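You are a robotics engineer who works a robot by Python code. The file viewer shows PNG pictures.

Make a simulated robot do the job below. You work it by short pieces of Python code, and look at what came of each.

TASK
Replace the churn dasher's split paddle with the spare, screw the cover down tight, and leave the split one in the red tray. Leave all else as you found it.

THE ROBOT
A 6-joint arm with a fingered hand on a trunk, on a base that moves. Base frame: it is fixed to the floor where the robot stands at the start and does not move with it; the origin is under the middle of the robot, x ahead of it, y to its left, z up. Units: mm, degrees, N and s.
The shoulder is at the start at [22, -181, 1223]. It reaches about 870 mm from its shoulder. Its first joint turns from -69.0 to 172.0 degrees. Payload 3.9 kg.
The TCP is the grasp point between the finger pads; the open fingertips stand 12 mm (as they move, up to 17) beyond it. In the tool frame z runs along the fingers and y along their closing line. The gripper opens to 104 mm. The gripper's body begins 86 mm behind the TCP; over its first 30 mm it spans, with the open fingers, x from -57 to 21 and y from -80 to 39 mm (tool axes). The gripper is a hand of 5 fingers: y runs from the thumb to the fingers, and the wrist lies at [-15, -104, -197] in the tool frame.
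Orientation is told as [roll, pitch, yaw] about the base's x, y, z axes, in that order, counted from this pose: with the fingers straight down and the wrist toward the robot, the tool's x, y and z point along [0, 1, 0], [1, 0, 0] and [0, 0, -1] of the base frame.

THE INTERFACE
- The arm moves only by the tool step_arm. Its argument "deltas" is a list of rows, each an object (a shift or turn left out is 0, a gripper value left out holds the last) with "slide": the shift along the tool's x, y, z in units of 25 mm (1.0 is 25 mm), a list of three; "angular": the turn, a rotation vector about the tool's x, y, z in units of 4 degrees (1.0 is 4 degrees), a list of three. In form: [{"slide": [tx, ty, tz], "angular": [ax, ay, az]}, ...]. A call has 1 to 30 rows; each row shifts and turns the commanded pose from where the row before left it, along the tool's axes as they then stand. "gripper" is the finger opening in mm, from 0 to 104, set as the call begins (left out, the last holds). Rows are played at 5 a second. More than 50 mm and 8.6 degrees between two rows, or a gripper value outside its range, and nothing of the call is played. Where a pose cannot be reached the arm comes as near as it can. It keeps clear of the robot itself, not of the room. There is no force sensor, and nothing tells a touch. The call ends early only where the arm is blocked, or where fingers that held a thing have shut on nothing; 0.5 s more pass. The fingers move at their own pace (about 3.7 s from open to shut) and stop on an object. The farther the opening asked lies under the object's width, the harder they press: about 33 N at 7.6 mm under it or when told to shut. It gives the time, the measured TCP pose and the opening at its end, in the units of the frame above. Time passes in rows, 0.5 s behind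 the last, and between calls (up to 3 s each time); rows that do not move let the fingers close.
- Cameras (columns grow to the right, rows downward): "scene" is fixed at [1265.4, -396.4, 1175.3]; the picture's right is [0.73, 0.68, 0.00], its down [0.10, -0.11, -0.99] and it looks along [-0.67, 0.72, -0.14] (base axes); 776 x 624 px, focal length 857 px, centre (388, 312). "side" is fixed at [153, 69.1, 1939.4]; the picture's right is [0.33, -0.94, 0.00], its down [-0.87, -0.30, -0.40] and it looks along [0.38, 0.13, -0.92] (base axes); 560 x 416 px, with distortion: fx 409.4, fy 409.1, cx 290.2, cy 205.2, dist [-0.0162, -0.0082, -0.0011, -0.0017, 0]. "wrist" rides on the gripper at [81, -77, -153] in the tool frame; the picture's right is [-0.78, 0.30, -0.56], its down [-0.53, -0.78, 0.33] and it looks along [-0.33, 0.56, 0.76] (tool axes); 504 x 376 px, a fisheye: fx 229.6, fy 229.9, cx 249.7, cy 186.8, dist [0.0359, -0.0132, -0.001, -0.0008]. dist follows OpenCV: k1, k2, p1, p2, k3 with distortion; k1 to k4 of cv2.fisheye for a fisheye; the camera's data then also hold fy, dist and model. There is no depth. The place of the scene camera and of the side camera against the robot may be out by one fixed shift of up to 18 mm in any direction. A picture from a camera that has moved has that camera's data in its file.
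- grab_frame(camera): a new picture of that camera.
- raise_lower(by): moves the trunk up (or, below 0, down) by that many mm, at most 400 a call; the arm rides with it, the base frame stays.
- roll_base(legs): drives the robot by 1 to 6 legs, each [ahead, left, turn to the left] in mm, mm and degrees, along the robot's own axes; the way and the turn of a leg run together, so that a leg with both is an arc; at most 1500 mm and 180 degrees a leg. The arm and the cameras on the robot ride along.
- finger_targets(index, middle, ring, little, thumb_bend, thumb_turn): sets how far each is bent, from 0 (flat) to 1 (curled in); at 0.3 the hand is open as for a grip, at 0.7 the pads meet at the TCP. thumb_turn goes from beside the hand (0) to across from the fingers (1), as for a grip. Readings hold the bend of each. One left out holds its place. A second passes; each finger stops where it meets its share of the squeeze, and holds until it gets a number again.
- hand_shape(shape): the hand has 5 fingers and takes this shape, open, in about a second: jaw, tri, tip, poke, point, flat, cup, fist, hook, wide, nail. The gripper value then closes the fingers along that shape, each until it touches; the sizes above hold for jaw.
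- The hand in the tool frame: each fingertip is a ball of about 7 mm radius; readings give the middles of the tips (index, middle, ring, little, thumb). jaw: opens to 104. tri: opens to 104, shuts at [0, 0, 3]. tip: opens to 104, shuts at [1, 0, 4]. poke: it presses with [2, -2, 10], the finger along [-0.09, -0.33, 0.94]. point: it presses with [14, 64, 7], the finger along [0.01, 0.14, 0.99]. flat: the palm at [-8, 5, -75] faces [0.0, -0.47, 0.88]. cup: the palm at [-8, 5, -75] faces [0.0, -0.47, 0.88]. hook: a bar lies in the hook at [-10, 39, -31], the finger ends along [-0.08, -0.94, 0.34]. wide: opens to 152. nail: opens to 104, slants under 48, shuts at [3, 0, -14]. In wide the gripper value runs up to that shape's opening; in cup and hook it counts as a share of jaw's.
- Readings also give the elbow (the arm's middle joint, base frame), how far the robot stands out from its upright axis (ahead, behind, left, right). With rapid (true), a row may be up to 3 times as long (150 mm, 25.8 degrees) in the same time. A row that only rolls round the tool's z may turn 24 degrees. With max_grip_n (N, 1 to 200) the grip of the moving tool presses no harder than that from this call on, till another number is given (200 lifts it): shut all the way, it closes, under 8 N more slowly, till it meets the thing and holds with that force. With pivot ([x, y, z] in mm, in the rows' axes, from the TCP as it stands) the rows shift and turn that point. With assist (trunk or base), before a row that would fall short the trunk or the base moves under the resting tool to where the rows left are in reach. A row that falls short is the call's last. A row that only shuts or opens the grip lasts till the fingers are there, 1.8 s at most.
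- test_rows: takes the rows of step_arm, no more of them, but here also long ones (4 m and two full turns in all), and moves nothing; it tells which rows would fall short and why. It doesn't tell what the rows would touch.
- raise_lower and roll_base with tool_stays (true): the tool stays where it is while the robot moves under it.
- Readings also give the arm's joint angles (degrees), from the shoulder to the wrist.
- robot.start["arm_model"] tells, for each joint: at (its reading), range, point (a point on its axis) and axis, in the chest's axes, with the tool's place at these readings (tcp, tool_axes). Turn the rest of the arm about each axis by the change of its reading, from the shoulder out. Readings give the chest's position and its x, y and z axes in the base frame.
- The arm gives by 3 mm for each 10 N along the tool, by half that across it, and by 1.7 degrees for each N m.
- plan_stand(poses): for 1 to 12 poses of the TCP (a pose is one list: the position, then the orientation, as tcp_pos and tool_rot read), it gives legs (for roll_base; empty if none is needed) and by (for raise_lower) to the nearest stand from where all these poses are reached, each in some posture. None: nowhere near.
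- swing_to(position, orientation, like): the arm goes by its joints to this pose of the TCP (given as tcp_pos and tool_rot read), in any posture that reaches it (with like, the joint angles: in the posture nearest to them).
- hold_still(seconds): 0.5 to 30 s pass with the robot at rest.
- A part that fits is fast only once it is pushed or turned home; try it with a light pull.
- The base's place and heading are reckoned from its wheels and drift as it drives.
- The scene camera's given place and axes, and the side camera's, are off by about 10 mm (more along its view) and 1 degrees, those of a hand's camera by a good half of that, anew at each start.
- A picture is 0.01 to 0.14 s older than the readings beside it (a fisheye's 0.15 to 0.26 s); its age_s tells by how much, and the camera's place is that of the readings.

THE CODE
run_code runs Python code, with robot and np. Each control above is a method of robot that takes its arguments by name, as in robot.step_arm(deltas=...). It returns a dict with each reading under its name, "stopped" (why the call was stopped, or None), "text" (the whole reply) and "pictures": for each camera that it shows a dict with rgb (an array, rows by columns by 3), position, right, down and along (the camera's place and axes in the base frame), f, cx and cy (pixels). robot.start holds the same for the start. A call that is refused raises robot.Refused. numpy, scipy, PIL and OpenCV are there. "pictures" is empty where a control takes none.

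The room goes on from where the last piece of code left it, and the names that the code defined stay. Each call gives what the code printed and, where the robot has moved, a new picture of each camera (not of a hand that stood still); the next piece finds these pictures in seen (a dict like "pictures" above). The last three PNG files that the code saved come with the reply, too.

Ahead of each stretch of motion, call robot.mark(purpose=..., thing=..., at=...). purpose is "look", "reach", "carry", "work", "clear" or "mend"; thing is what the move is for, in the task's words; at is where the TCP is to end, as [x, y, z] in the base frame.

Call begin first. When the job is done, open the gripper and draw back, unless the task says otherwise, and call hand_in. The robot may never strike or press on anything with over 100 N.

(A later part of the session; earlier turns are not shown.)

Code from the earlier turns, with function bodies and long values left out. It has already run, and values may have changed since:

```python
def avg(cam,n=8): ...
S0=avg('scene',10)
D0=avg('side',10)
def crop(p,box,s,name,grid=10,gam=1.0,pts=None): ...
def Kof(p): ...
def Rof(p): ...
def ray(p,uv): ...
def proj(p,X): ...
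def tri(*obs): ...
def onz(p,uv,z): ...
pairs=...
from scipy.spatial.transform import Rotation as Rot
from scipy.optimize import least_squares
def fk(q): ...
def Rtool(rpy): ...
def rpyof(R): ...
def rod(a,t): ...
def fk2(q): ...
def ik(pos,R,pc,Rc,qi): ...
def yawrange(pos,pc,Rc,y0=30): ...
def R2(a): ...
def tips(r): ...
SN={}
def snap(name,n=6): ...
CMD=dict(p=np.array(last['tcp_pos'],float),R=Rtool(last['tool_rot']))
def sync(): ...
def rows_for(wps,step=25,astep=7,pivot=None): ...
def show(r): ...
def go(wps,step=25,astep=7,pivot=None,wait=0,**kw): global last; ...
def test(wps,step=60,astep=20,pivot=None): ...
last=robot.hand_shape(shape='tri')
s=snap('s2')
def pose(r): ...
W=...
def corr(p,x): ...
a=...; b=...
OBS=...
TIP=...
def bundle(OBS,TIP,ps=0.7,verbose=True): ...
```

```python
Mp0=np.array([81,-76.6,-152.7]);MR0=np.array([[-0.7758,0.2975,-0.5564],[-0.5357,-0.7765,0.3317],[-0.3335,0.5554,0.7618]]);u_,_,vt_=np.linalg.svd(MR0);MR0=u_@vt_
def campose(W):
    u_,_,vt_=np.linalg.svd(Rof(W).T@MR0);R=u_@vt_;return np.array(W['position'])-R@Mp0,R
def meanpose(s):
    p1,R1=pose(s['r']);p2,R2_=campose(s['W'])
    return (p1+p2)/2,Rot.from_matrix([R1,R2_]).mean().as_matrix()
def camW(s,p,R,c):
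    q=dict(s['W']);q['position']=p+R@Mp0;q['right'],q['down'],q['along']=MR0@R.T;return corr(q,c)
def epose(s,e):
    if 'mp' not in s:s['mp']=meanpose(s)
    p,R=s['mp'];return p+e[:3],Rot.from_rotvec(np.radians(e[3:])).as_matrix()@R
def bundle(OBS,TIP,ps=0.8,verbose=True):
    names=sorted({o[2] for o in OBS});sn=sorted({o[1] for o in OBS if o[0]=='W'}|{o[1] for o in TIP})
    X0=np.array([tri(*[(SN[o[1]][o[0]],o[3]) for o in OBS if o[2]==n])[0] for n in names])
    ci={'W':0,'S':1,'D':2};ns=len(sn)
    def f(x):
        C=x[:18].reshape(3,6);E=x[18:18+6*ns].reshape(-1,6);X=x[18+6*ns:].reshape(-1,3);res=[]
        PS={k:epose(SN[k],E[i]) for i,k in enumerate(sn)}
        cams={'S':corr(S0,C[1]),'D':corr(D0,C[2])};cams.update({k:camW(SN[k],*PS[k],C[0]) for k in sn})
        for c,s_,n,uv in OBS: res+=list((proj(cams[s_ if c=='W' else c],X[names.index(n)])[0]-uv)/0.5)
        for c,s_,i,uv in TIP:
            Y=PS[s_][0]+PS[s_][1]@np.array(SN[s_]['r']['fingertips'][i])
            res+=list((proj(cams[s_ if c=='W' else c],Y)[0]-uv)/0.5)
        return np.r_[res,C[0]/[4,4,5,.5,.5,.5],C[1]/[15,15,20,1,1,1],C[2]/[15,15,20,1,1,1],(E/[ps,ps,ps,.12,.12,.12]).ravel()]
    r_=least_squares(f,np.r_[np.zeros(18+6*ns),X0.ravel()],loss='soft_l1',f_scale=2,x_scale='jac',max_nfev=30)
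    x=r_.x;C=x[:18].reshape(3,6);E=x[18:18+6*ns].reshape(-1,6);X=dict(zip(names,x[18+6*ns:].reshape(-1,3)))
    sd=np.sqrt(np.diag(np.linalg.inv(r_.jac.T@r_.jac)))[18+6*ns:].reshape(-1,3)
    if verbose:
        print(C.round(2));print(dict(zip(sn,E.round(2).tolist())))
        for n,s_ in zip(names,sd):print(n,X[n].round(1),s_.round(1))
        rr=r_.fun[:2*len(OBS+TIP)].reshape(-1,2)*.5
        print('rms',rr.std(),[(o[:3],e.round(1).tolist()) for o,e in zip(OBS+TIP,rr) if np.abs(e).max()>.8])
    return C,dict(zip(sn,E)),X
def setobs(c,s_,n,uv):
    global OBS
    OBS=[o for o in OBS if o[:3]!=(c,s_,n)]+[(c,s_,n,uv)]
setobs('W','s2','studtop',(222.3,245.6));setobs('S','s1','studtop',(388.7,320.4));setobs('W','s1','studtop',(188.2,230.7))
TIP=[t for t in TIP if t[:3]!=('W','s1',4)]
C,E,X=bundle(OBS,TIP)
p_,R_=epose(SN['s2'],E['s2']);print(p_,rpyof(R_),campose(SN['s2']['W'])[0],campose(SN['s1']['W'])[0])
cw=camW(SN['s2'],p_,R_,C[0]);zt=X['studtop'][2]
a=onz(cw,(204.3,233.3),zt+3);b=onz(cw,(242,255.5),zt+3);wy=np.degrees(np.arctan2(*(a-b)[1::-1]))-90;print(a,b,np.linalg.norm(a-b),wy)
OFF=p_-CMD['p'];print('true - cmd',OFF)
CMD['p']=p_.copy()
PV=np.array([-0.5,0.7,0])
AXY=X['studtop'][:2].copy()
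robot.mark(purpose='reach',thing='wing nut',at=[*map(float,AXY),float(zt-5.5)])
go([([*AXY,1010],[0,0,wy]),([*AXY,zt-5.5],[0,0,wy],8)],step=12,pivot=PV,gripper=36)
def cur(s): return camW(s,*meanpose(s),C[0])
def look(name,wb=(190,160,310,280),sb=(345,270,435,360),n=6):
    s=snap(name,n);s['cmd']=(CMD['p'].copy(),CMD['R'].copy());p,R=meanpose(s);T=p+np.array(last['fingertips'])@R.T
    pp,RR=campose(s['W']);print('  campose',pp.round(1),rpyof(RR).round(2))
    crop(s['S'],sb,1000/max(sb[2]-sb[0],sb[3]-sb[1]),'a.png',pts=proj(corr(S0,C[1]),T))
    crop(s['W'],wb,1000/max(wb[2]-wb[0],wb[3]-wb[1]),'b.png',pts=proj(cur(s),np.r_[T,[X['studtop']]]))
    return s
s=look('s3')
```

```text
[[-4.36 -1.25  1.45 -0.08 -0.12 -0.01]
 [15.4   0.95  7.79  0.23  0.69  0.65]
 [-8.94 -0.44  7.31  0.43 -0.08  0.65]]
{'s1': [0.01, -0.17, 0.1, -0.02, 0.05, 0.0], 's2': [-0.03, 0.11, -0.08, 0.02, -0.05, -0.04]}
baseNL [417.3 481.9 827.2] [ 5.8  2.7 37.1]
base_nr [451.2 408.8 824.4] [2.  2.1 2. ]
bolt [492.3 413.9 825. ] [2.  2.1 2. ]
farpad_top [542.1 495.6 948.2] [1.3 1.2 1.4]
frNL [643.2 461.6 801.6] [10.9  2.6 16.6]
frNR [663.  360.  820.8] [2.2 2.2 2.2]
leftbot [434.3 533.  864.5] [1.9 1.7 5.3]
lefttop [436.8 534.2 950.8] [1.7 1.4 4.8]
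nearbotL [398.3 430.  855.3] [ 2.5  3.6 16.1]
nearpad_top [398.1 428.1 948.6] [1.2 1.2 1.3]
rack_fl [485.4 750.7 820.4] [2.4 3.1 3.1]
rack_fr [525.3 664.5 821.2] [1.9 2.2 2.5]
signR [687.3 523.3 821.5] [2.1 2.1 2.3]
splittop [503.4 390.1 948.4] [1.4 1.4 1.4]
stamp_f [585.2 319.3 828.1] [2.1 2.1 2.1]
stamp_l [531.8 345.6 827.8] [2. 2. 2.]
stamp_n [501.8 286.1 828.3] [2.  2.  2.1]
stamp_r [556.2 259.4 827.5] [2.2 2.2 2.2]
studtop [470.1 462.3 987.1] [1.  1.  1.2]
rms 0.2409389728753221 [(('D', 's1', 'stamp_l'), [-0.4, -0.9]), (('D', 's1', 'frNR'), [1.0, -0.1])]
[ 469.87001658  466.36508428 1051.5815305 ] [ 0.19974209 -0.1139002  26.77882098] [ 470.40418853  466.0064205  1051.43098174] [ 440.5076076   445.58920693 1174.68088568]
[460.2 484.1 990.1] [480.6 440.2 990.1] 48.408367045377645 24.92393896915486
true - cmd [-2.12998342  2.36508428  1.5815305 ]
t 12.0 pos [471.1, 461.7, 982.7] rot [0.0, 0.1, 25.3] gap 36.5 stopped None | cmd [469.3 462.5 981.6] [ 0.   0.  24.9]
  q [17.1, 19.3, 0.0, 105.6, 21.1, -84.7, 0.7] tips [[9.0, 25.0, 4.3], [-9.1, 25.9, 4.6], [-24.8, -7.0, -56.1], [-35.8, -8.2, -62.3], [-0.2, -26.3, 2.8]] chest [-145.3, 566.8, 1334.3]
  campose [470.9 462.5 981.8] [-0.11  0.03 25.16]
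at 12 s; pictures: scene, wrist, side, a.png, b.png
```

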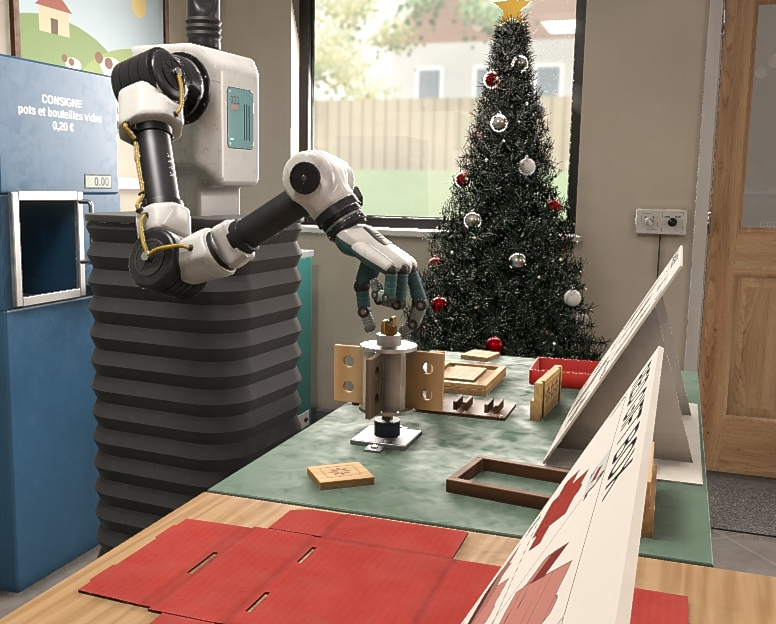

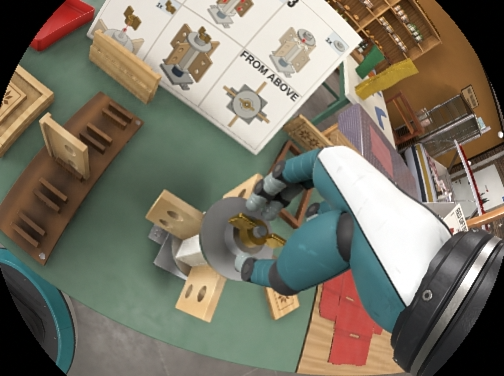

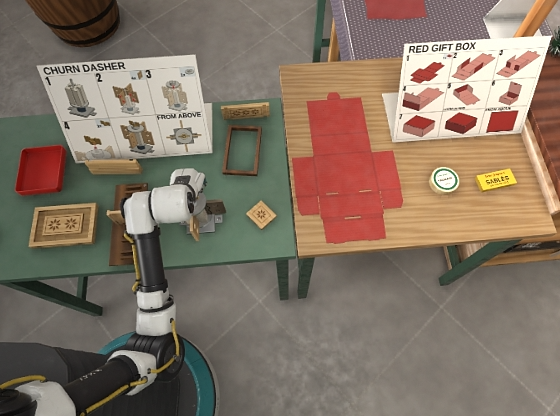

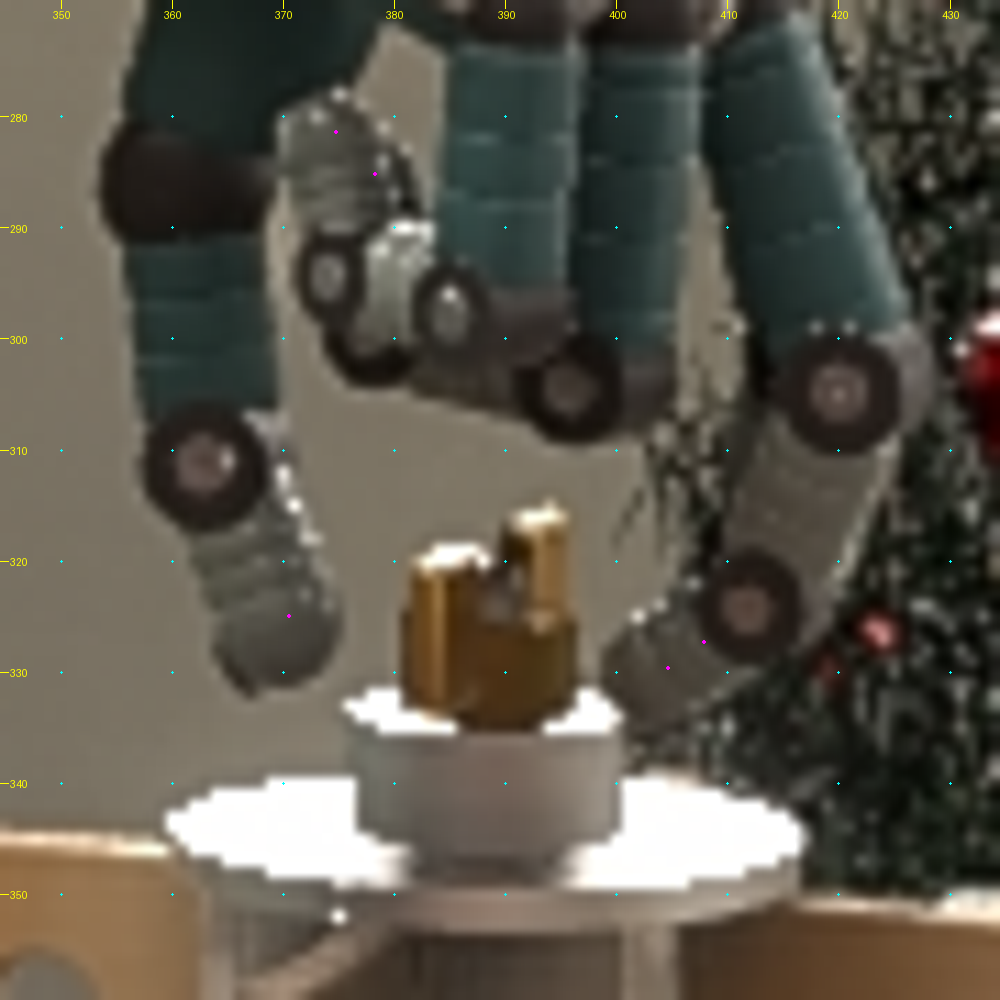

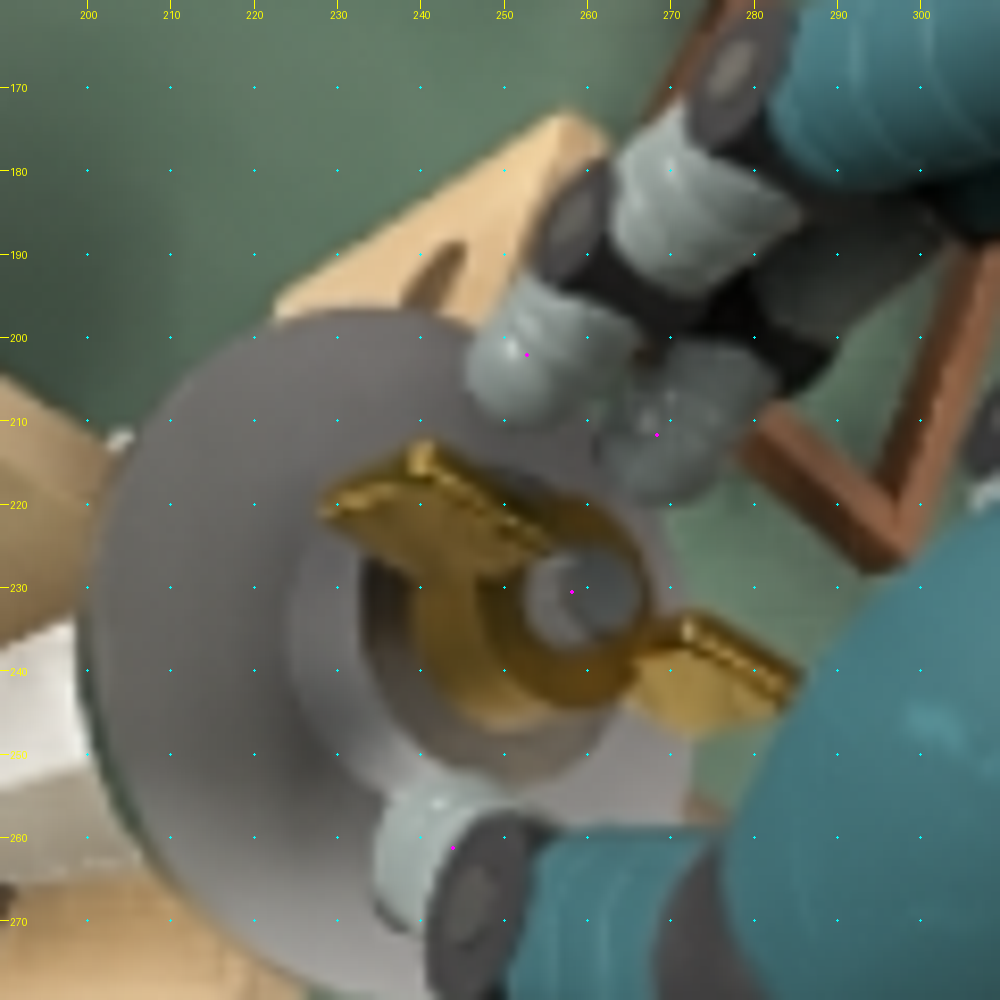

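```python
crop(SN['s3']['W'],(130,140,320,330),7,'b.png')
crop(SN['s3']['W'],(0,85,160,270),7,'c.png')
crop(SN['s2']['W'],(0,105,160,275),7,'a.png')
setobs('W','s3','studtop',(262,230.3));setobs('W','s3','farpad_top',(260.3,174.2))
TIP+=[('S','s3',4,(369.6,326.1)),('S','s3',1,(403.7,330)),('W','s3',0,(253.2,202.6)),('W','s3',1,(268.7,212.3)),('W','s3',4,(244,261.8))]
C,E,X=bundle(OBS,TIP)
p_,R_=epose(SN['s3'],E['s3']);print(p_,R_.T@(X['studtop']-p_))
```

```text
[[ -5.4   -1.2    2.07  -0.13  -0.37   0.14]
 [ 17.22  -0.29  10.     0.26   0.76   0.71]
 [-11.08   0.24   8.3    0.3   -0.23   0.77]]
{'s1': [0.29, -0.16, 0.22, -0.02, 0.04, -0.0], 's2': [0.61, -0.37, 0.38, 0.01, -0.06, -0.04], 's3': [-1.05, 0.47, -0.62, 0.0, -0.01, 0.01]}
baseNL [419.4 480.7 826.1] [ 5.9  2.6 37.4]
base_nr [453.  408.  825.7] [1.8 1.8 1.6]
bolt [493.9 413.1 826.4] [1.8 1.8 1.6]
farpad_top [543.  495.  949.2] [1.1 0.9 1.1]
frNL [644.3 460.8 803.6] [10.9  2.4 16.4]
frNR [664.5 359.3 822.6] [1.9 1.9 1.8]
leftbot [435.8 531.9 865.4] [1.7 1.4 5.1]
lefttop [437.9 533.4 951.3] [1.6 1.1 4.7]
nearbotL [400.2 429.1 855.4] [ 2.4  3.5 16.1]
nearpad_top [399.5 427.6 949.3] [1.  0.9 1.1]
rack_fl [486.5 748.8 821.8] [2.2 2.8 2.6]
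rack_fr [526.4 662.8 822.7] [1.6 1.8 2.1]
signR [688.3 522.4 823.2] [1.7 1.8 1.8]
splittop [504.7 389.7 949.3] [1.2 1.1 1.1]
stamp_f [586.9 318.8 829.7] [1.8 1.7 1.7]
stamp_l [533.5 345.  829.2] [1.7 1.6 1.6]
stamp_n [503.7 285.6 829.7] [1.8 1.6 1.6]
stamp_r [558.1 259.  829.1] [2.  1.8 1.8]
studtop [471.1 461.7 988. ] [0.8 0.7 0.9]
rms 0.24747179826051646 [(('D', 's1', 'stamp_l'), [-0.4, -0.9]), (('D', 's1', 'frNR'), [1.1, -0.1])]
[469.96788349 462.54635159 981.64141941] [-1.28472188  0.67514814 -6.33643127]
at 12 s; pictures: b.png, c.png, a.png
```

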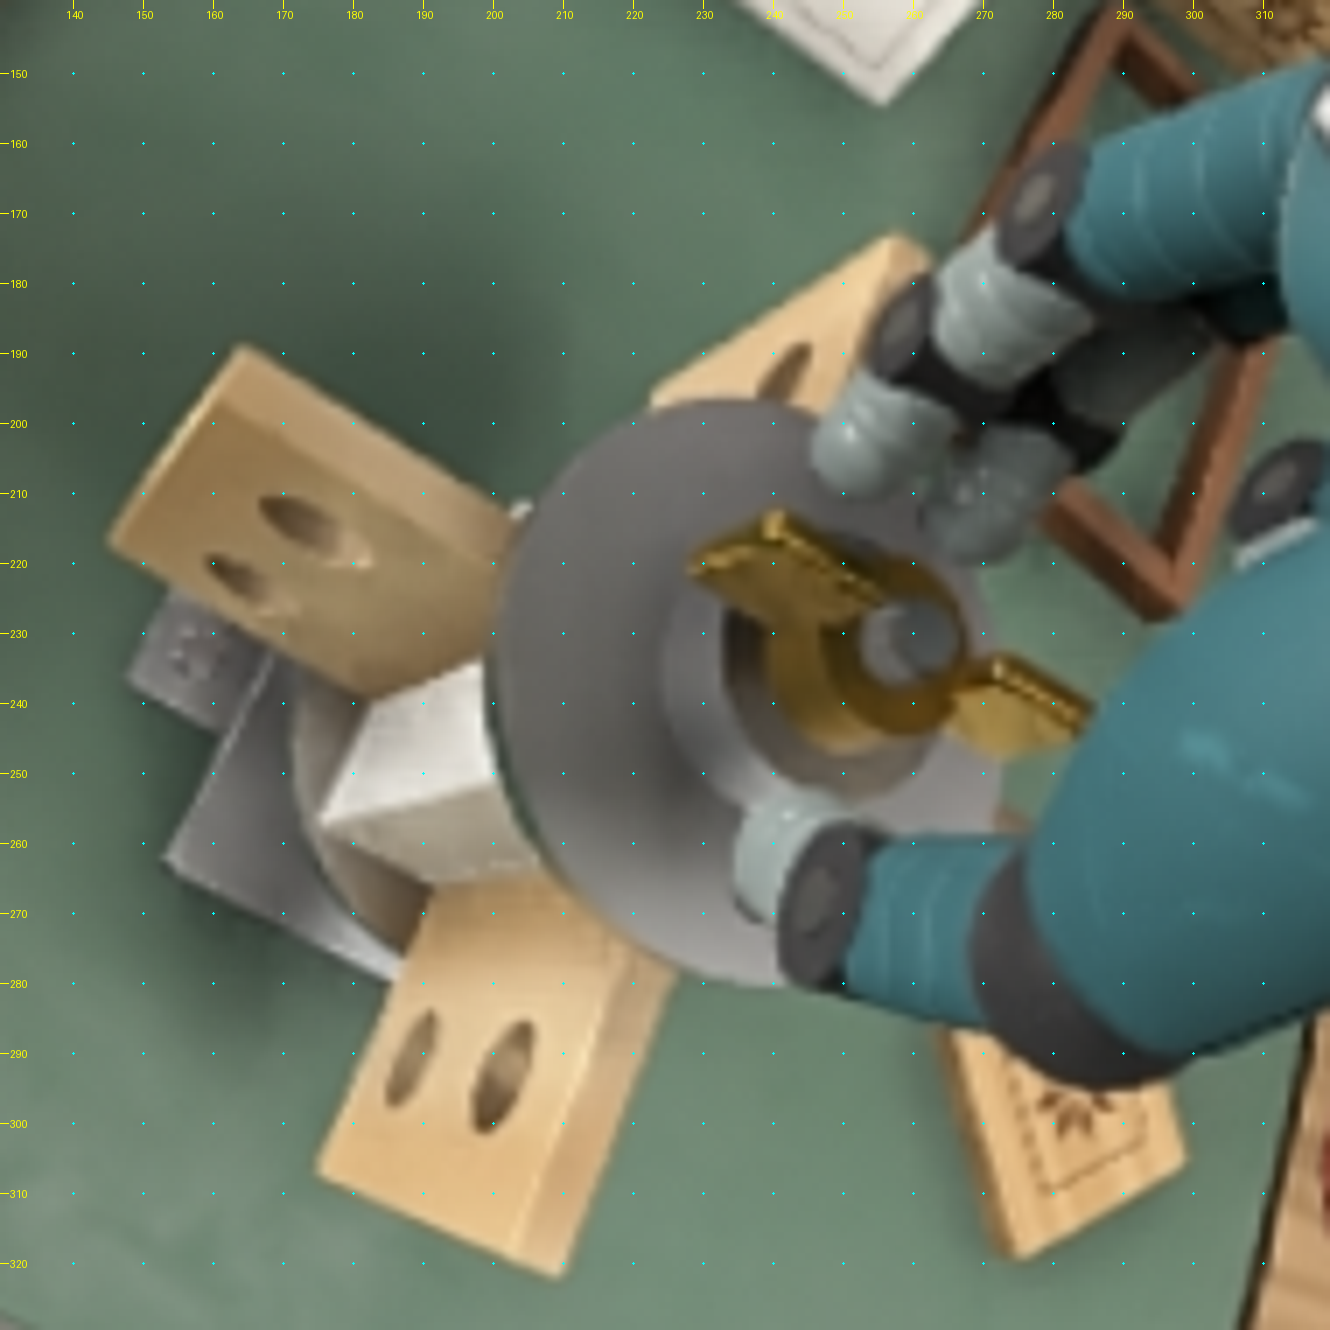

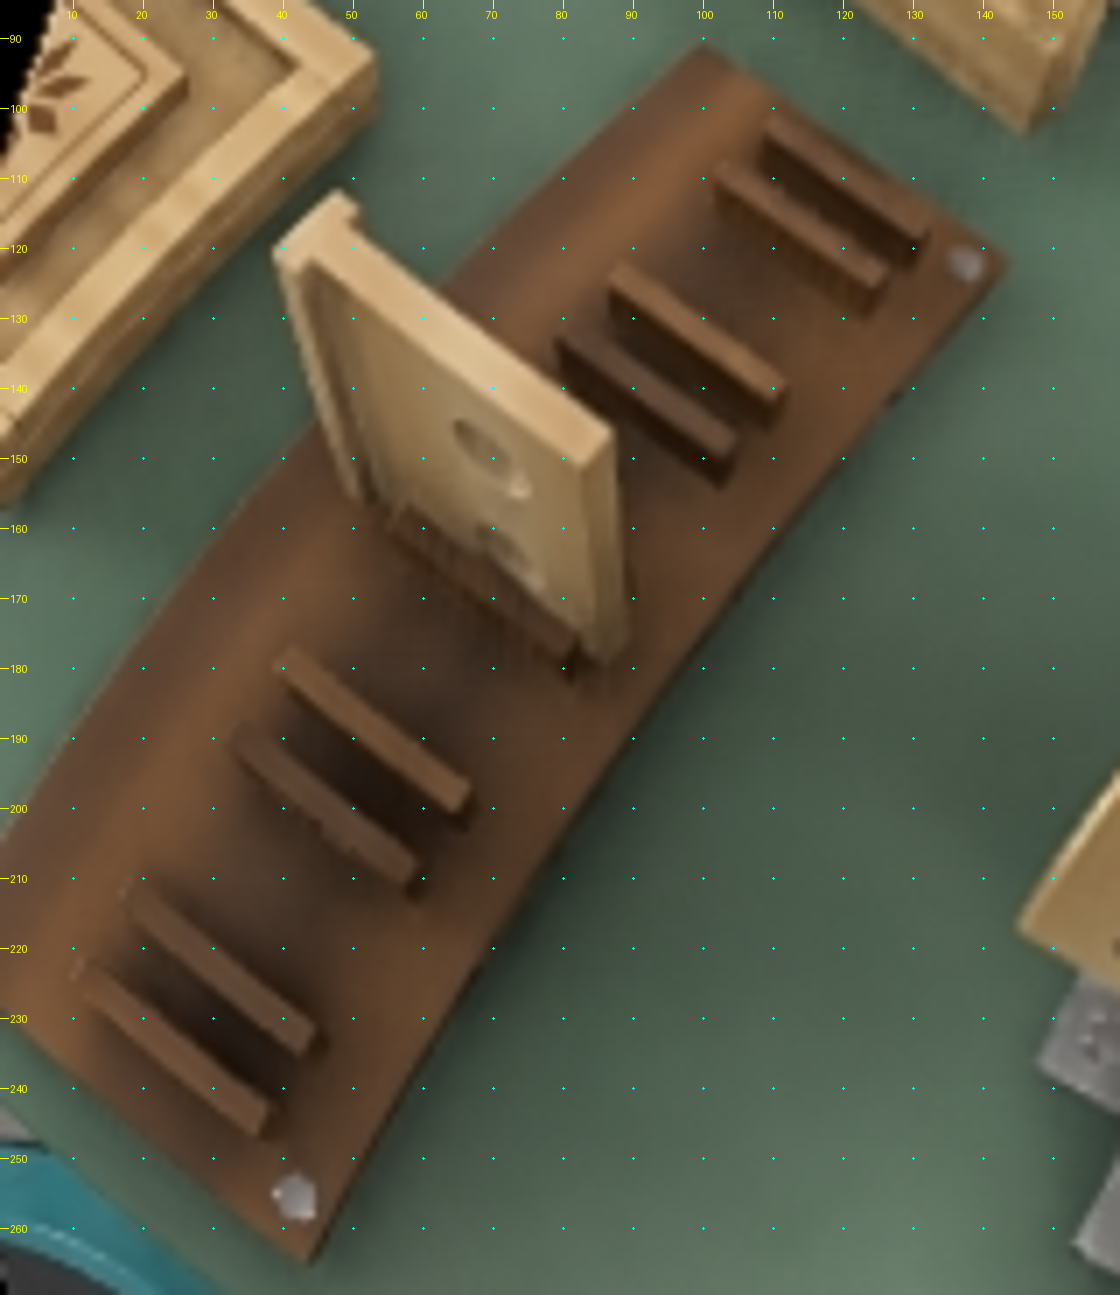

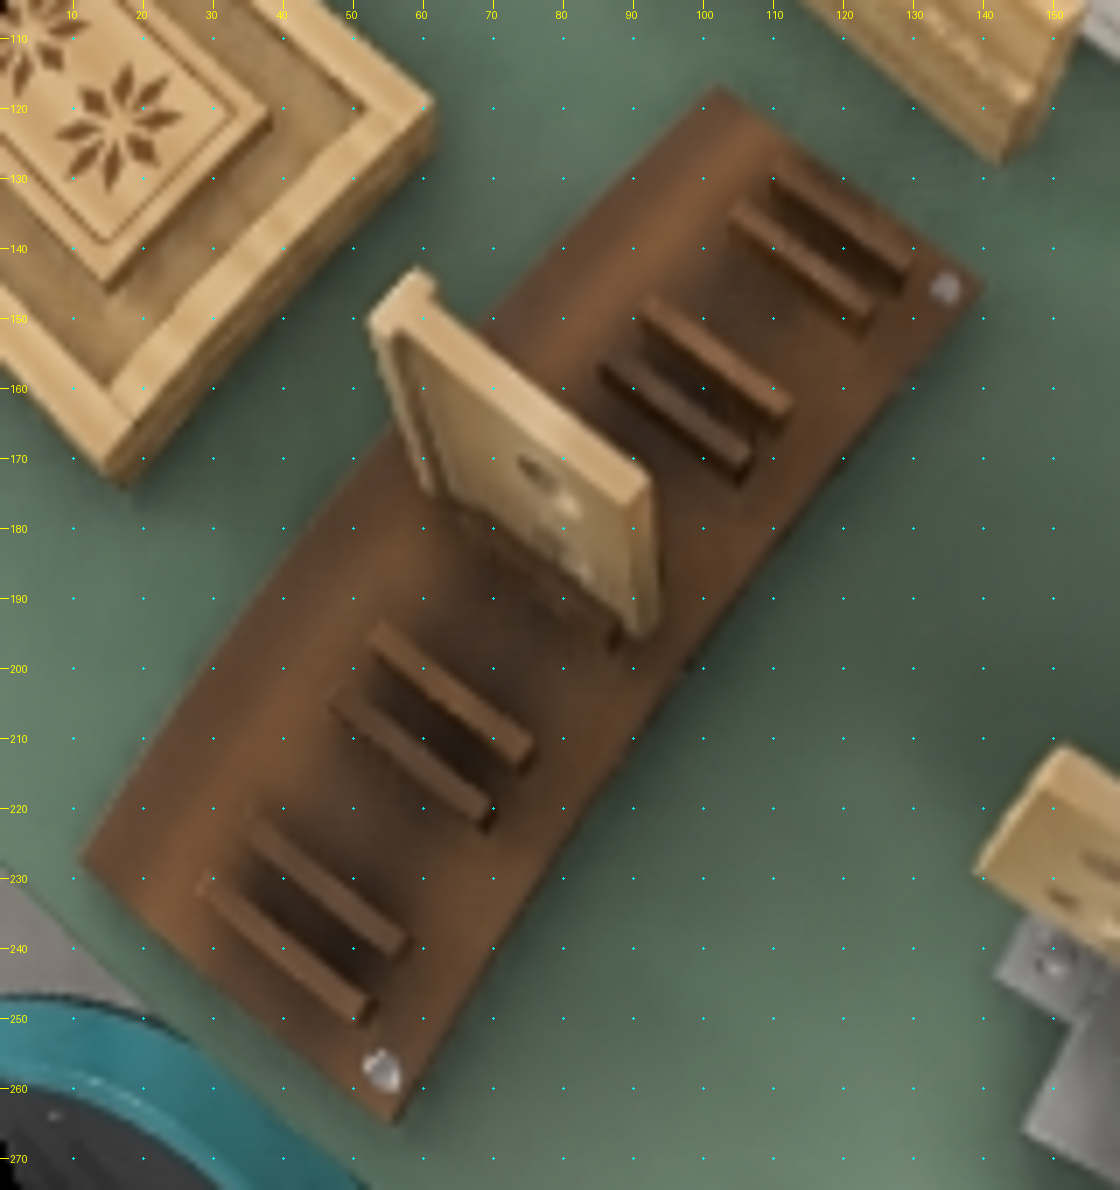

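```python
CMD['p']=p_.copy();AXY=X['studtop'][:2].copy();ZN=981.8
robot.mark(purpose='work',thing='wing nut (unscrew)',at=[*map(float,AXY),ZN])
go([([*AXY,ZN],[0,0,25])],pivot=PV,gripper=0,wait=6)
go([([*AXY,ZN+.3],[0,0,65])],pivot=PV,astep=5)
print(last['text'])
s=look('s4',wb=(170,150,330,310),sb=(325,270,455,400))
```

```text
t 13.8 pos [469.2, 461.9, 980.9] rot [0.0, 0.1, 25.3] gap 10.1 stopped None | cmd [470.3 461.8 981.8] [ 0.  0. 25.]
  q [17.1, 19.5, 0.0, 105.6, 21.3, -84.7, 0.8] tips [[13.4, 5.9, 2.8], [-8.4, 15.4, 2.4], [-24.4, -7.4, -60.3], [-36.4, -7.3, -65.9], [-0.5, -12.2, 1.9]] chest [-145.2, 568.6, 1334.4]
t 16.2 pos [465.8, 463.2, 982.6] rot [0.5, -0.1, 64.8] gap 11.0 stopped None | cmd [470.4 461.3 982.1] [ 0.  0. 65.]
  q [23.5, 28.7, 0.0, 95.7, 54.0, -89.3, -35.6] tips [[6.3, 9.9, 3.2], [-13.2, 12.6, 1.5], [-24.9, -3.9, -66.4], [-37.1, -4.7, -69.9], [5.0, -10.0, 0.7]] chest [-148.7, 568.7, 1335.1]
t: 16.2
tcp_pos: [465.8, 463.2, 982.6]
tool_rot: [0.5, -0.1, 64.8]
finger_gap: 11.0
shape: tri
bend: [0.68, 0.67, 1.0, 1.0, 0.66, 1.0]
fingertips: [[6.3, 9.9, 3.2], [-13.2, 12.6, 1.5], [-24.9, -3.9, -66.4], [-37.1, -4.7, -69.9], [5.0, -10.0, 0.7]]
joint angles: [23.5, 28.7, 0.0, 95.7, 54.0, -89.3, -35.6]
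elbow: [142.6, 311.1, 1081.0]
joints allow a turn about the tool's z of: [150.0, -50.0]
trunk travel left (down, up): [-437.0, 20.0]
robot x, y, heading: [-116.7, 584.7, 19.9]
stands out: [569.0, 288.0, 289.0, 443.0]
chest position: [-148.7, 568.7, 1335.1]
chest axes: [[0.9392, 0.3433, -0.0005], [-0.3433, 0.9392, 0.0007], [0.0007, -0.0005, 1.0]]
  campose [466.5 464.3 981.3] [ 0.53 -0.14 64.94]
at 16 s; pictures: scene, wrist, side, a.png, b.png
```

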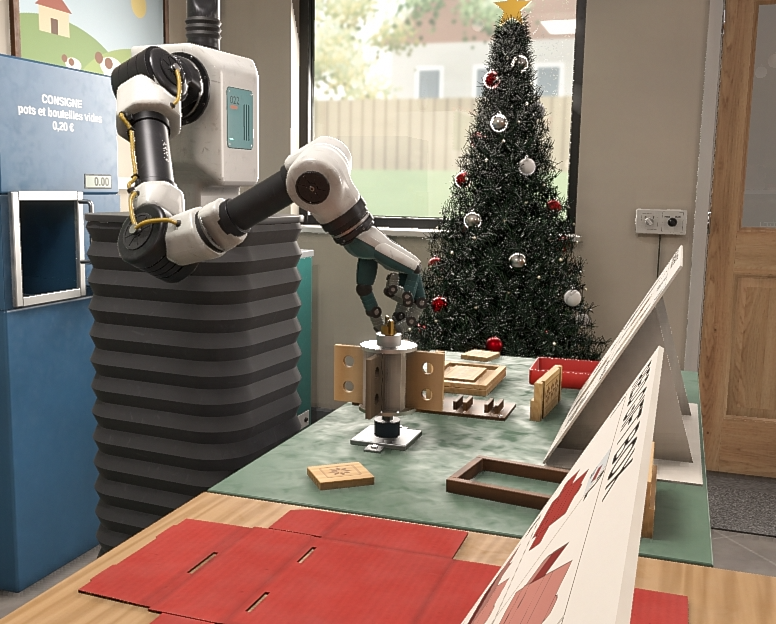

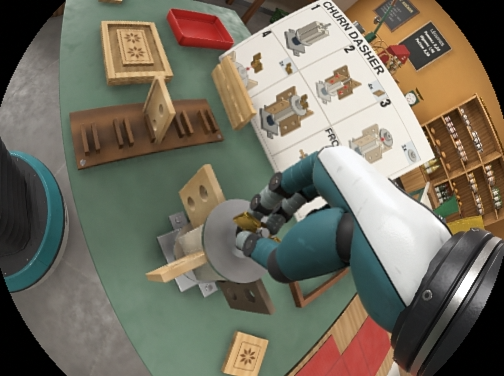

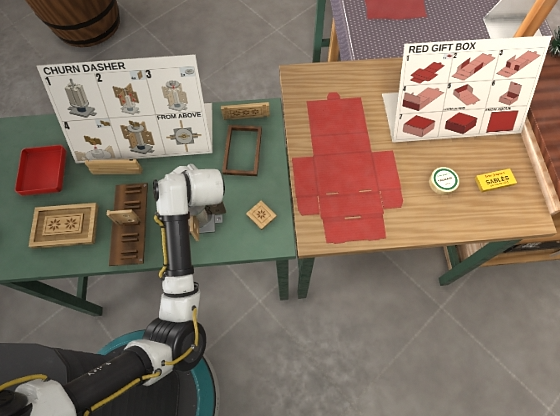

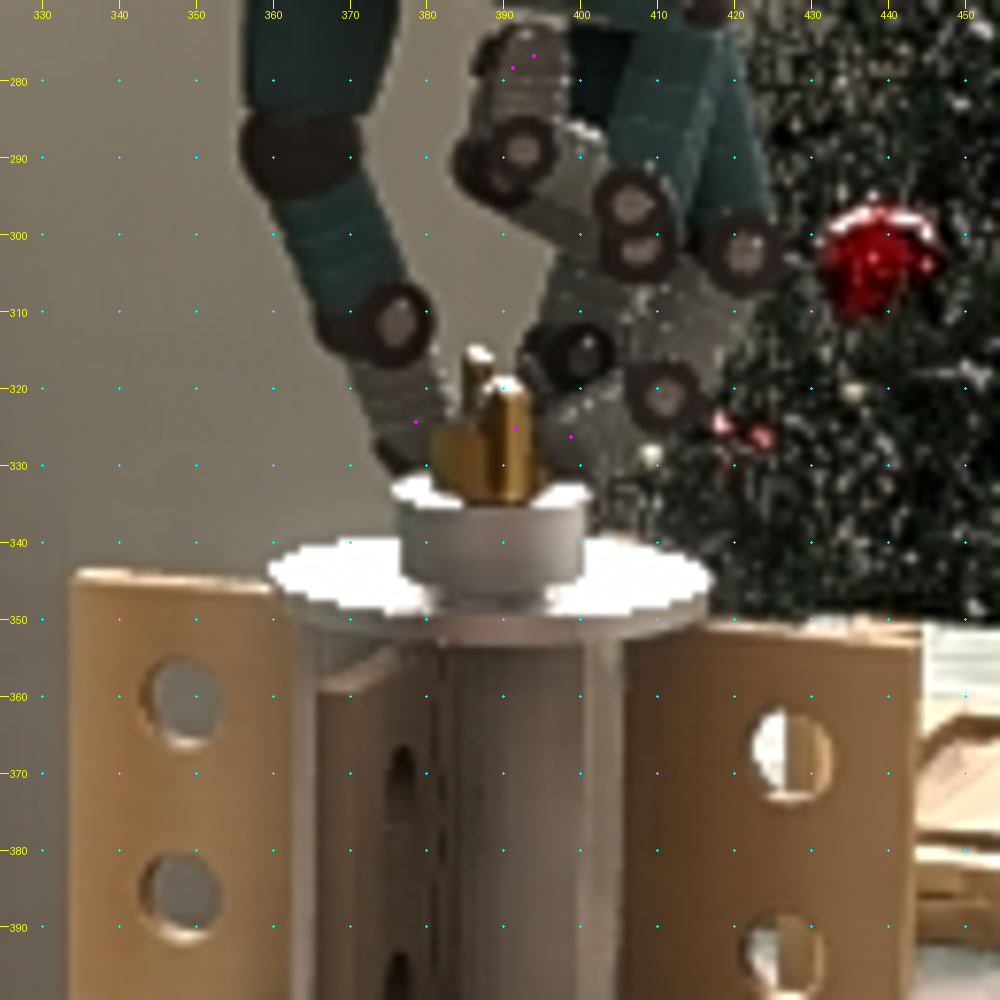

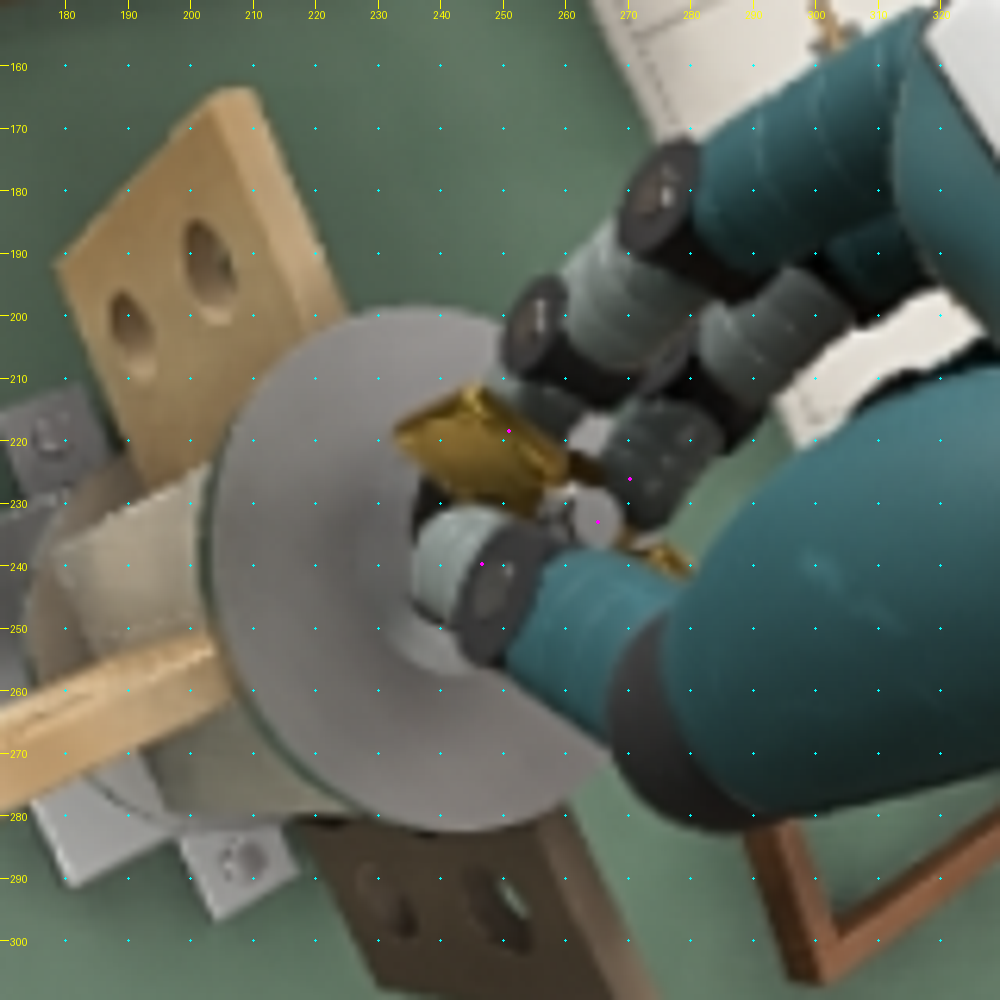

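```python
go([([*AXY,ZN+.8],[0,0,110])],pivot=PV,astep=7,max_grip_n=10)
s=look('s5',wb=(170,150,330,310),sb=(345,280,435,370))
```

```text
t 18.1 pos [469.4, 459.8, 983.0] rot [0.3, -0.3, 110.1] gap 12.9 stopped None | cmd [470.9 460.9 982.6] [  0.   0. 110.]
  q [41.3, 24.0, 0.0, 70.2, 59.9, -113.2, -82.0] tips [[9.5, 10.9, 3.6], [-9.8, 14.3, 1.8], [-24.9, -3.9, -66.4], [-37.1, -4.7, -69.9], [6.5, -11.3, 1.9]] chest [-144.0, 567.3, 1334.6]
  campose [470.  460.2 983.9] [  0.27  -0.36 109.87]
at 18 s; pictures: scene, wrist, side, a.png, b.png
```

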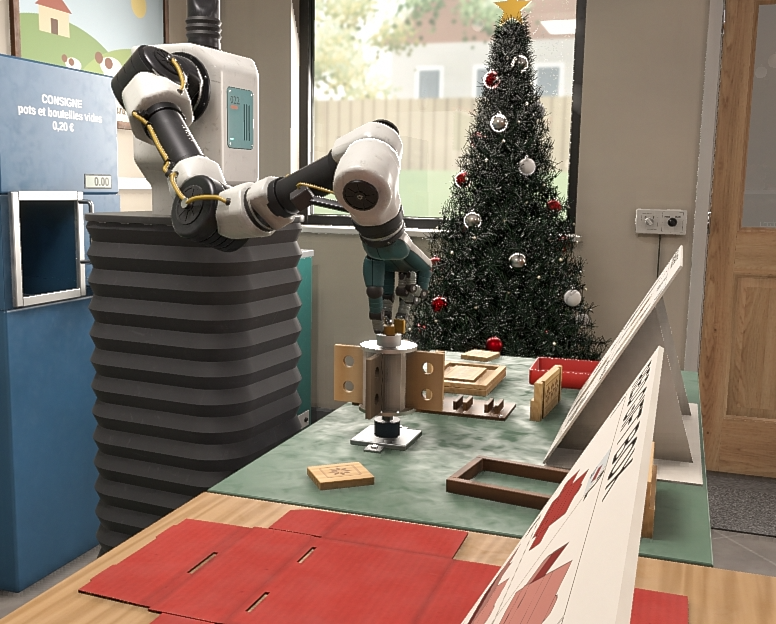

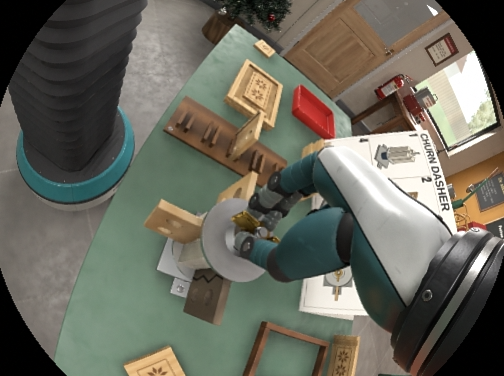

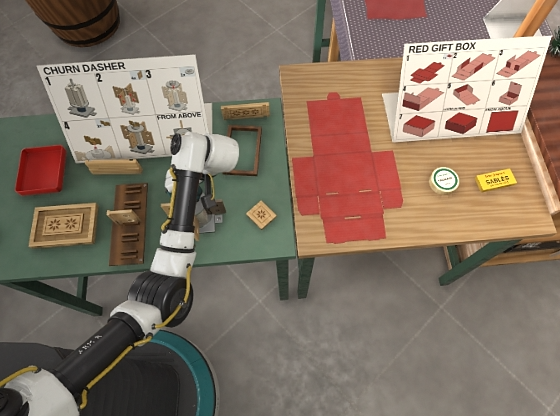

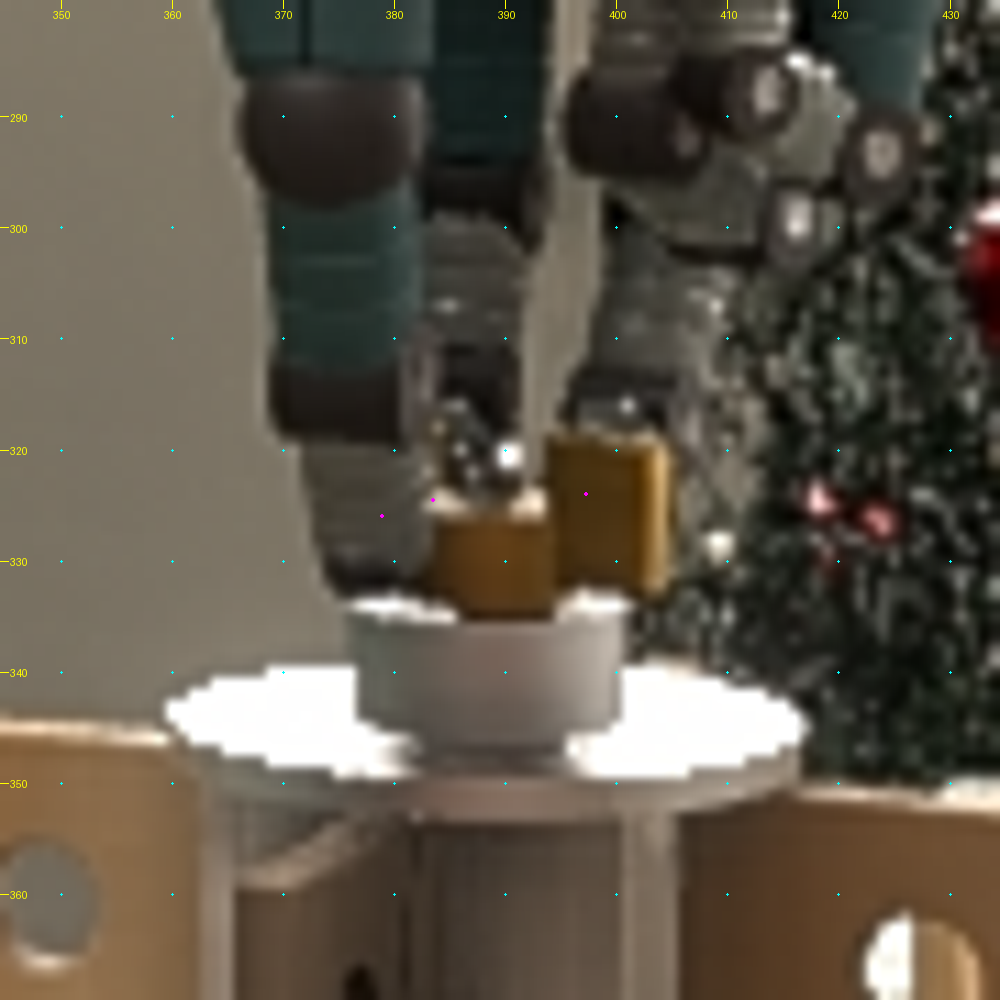

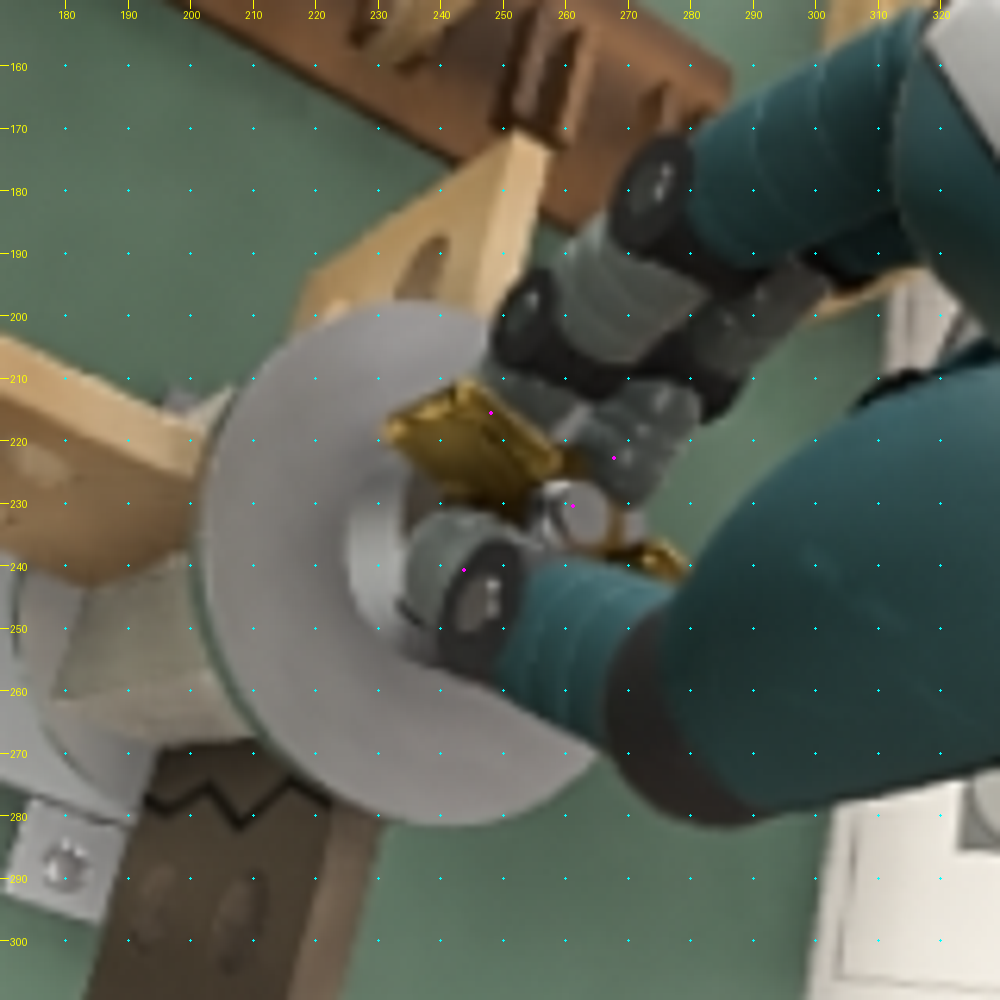

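```python
def wingang(s,uvw,uvs,dz=3):
    cw=cur(s);zt=X['studtop'][2];a=onz(cw,uvw,zt+dz);b=onz(cw,uvs,zt);return np.degrees(np.arctan2(*(a-b)[1::-1]))-90,np.linalg.norm((a-b)[:2]),b
print(wingang(SN['s3'],(240,214.3),(262,230.3)),wingang(SN['s4'],(245.5,212.7),(265.3,232.7)),wingang(SN['s5'],(243.7,211.7),(263.3,232)))
test([([*AXY,ZN+.5],[0,0,15]),([*AXY,ZN+.5],[0,0,-80])],pivot=PV,astep=10)
```

```text
(np.float64(24.973910905883415), np.float64(24.15884931034586), array([472.7, 460.8, 988. ])) (np.float64(54.872939493715194), np.float64(24.33125561905923), array([471.3, 461.9, 988. ])) (np.float64(-260.7321637371788), np.float64(24.216110340019497), array([473.4, 462.3, 988. ]))
20 every row is in reach
fingertips at the last pose, as now bent (base frame): [[483.0, 453.0, 979.0], [465.0, 446.0, 981.0], [447.0, 461.0, 1049.0], [435.0, 460.0, 1053.0], [477.0, 473.0, 981.0]]
at 18 s; pictures: scene, wrist, side
```

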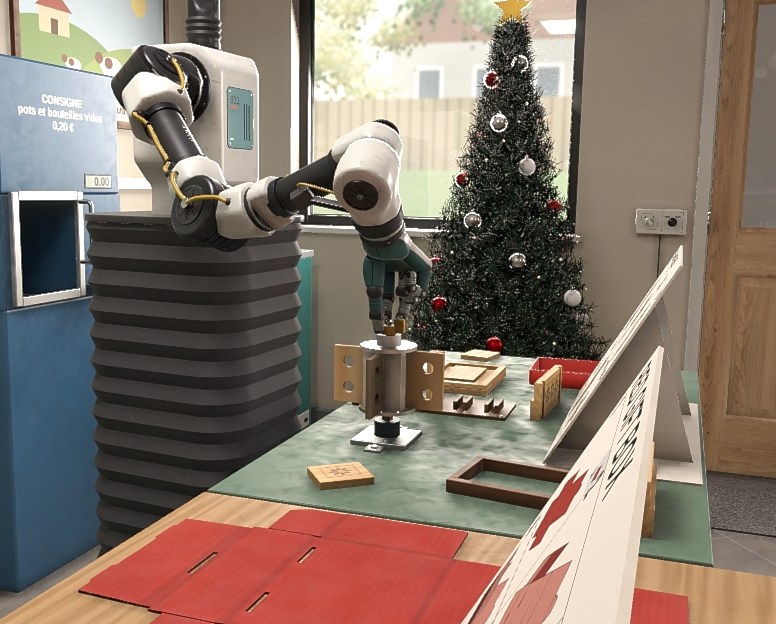

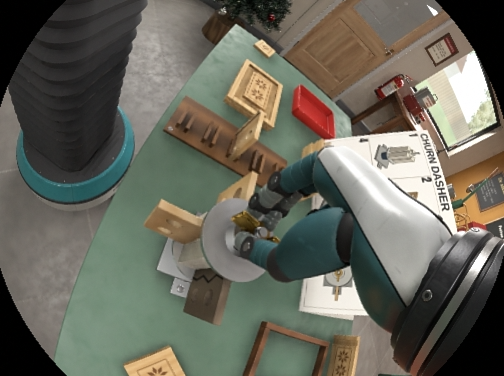

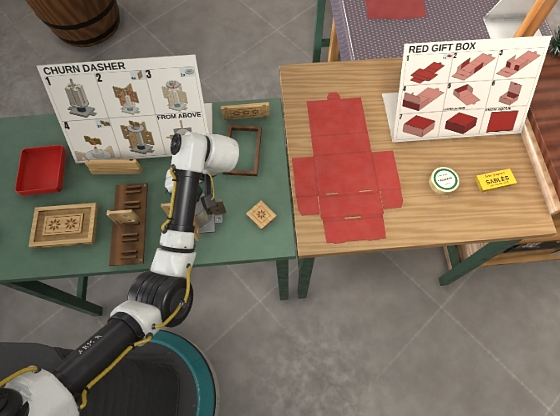

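```python
PV=np.array([0,0.7,0])
robot.mark(purpose='reach',thing='wing nut (next half turn)',at=[*map(float,AXY),ZN])
go([],gripper=64,wait=1,pivot=PV)
go([([*AXY,ZN+.5],[0,0,15]),([*AXY,ZN],[0,0,-80])],pivot=PV,astep=8.4)
s=look('s6',wb=(170,150,330,310),sb=(345,280,435,370))
```

```text
t 19.7 pos [471.9, 460.2, 984.3] rot [0.0, -0.2, 110.0] gap 65.1 stopped None | cmd [470.9 460.9 982.6] [  0.   0. 110.]
  q [41.6, 23.9, 0.0, 70.1, 59.6, -113.3, -82.1] tips [[8.8, 38.9, 3.8], [-9.2, 39.2, 3.8], [-25.0, -6.6, -56.2], [-36.0, -8.2, -62.6], [0.6, -39.8, 3.1]] chest [-143.7, 567.4, 1334.2]
t 25.0 pos [470.8, 462.0, 983.3] rot [0.0, 0.1, -80.2] gap 65.0 stopped None | cmd [471.  462.4 981.8] [  0.   0. -80.]
  q [35.9, -2.8, 0.0, 71.5, -41.4, -110.5, 88.2] tips [[8.8, 38.9, 3.8], [-9.2, 39.2, 3.8], [-25.0, -6.6, -56.2], [-36.7, -8.7, -62.2], [0.6, -39.8, 3.1]] chest [-145.4, 568.1, 1333.8]
  campose [471.7 464.1 984.6] [ -0.11   0.09 -80.16]
at 25 s; pictures: scene, wrist, side, a.png, b.png
```

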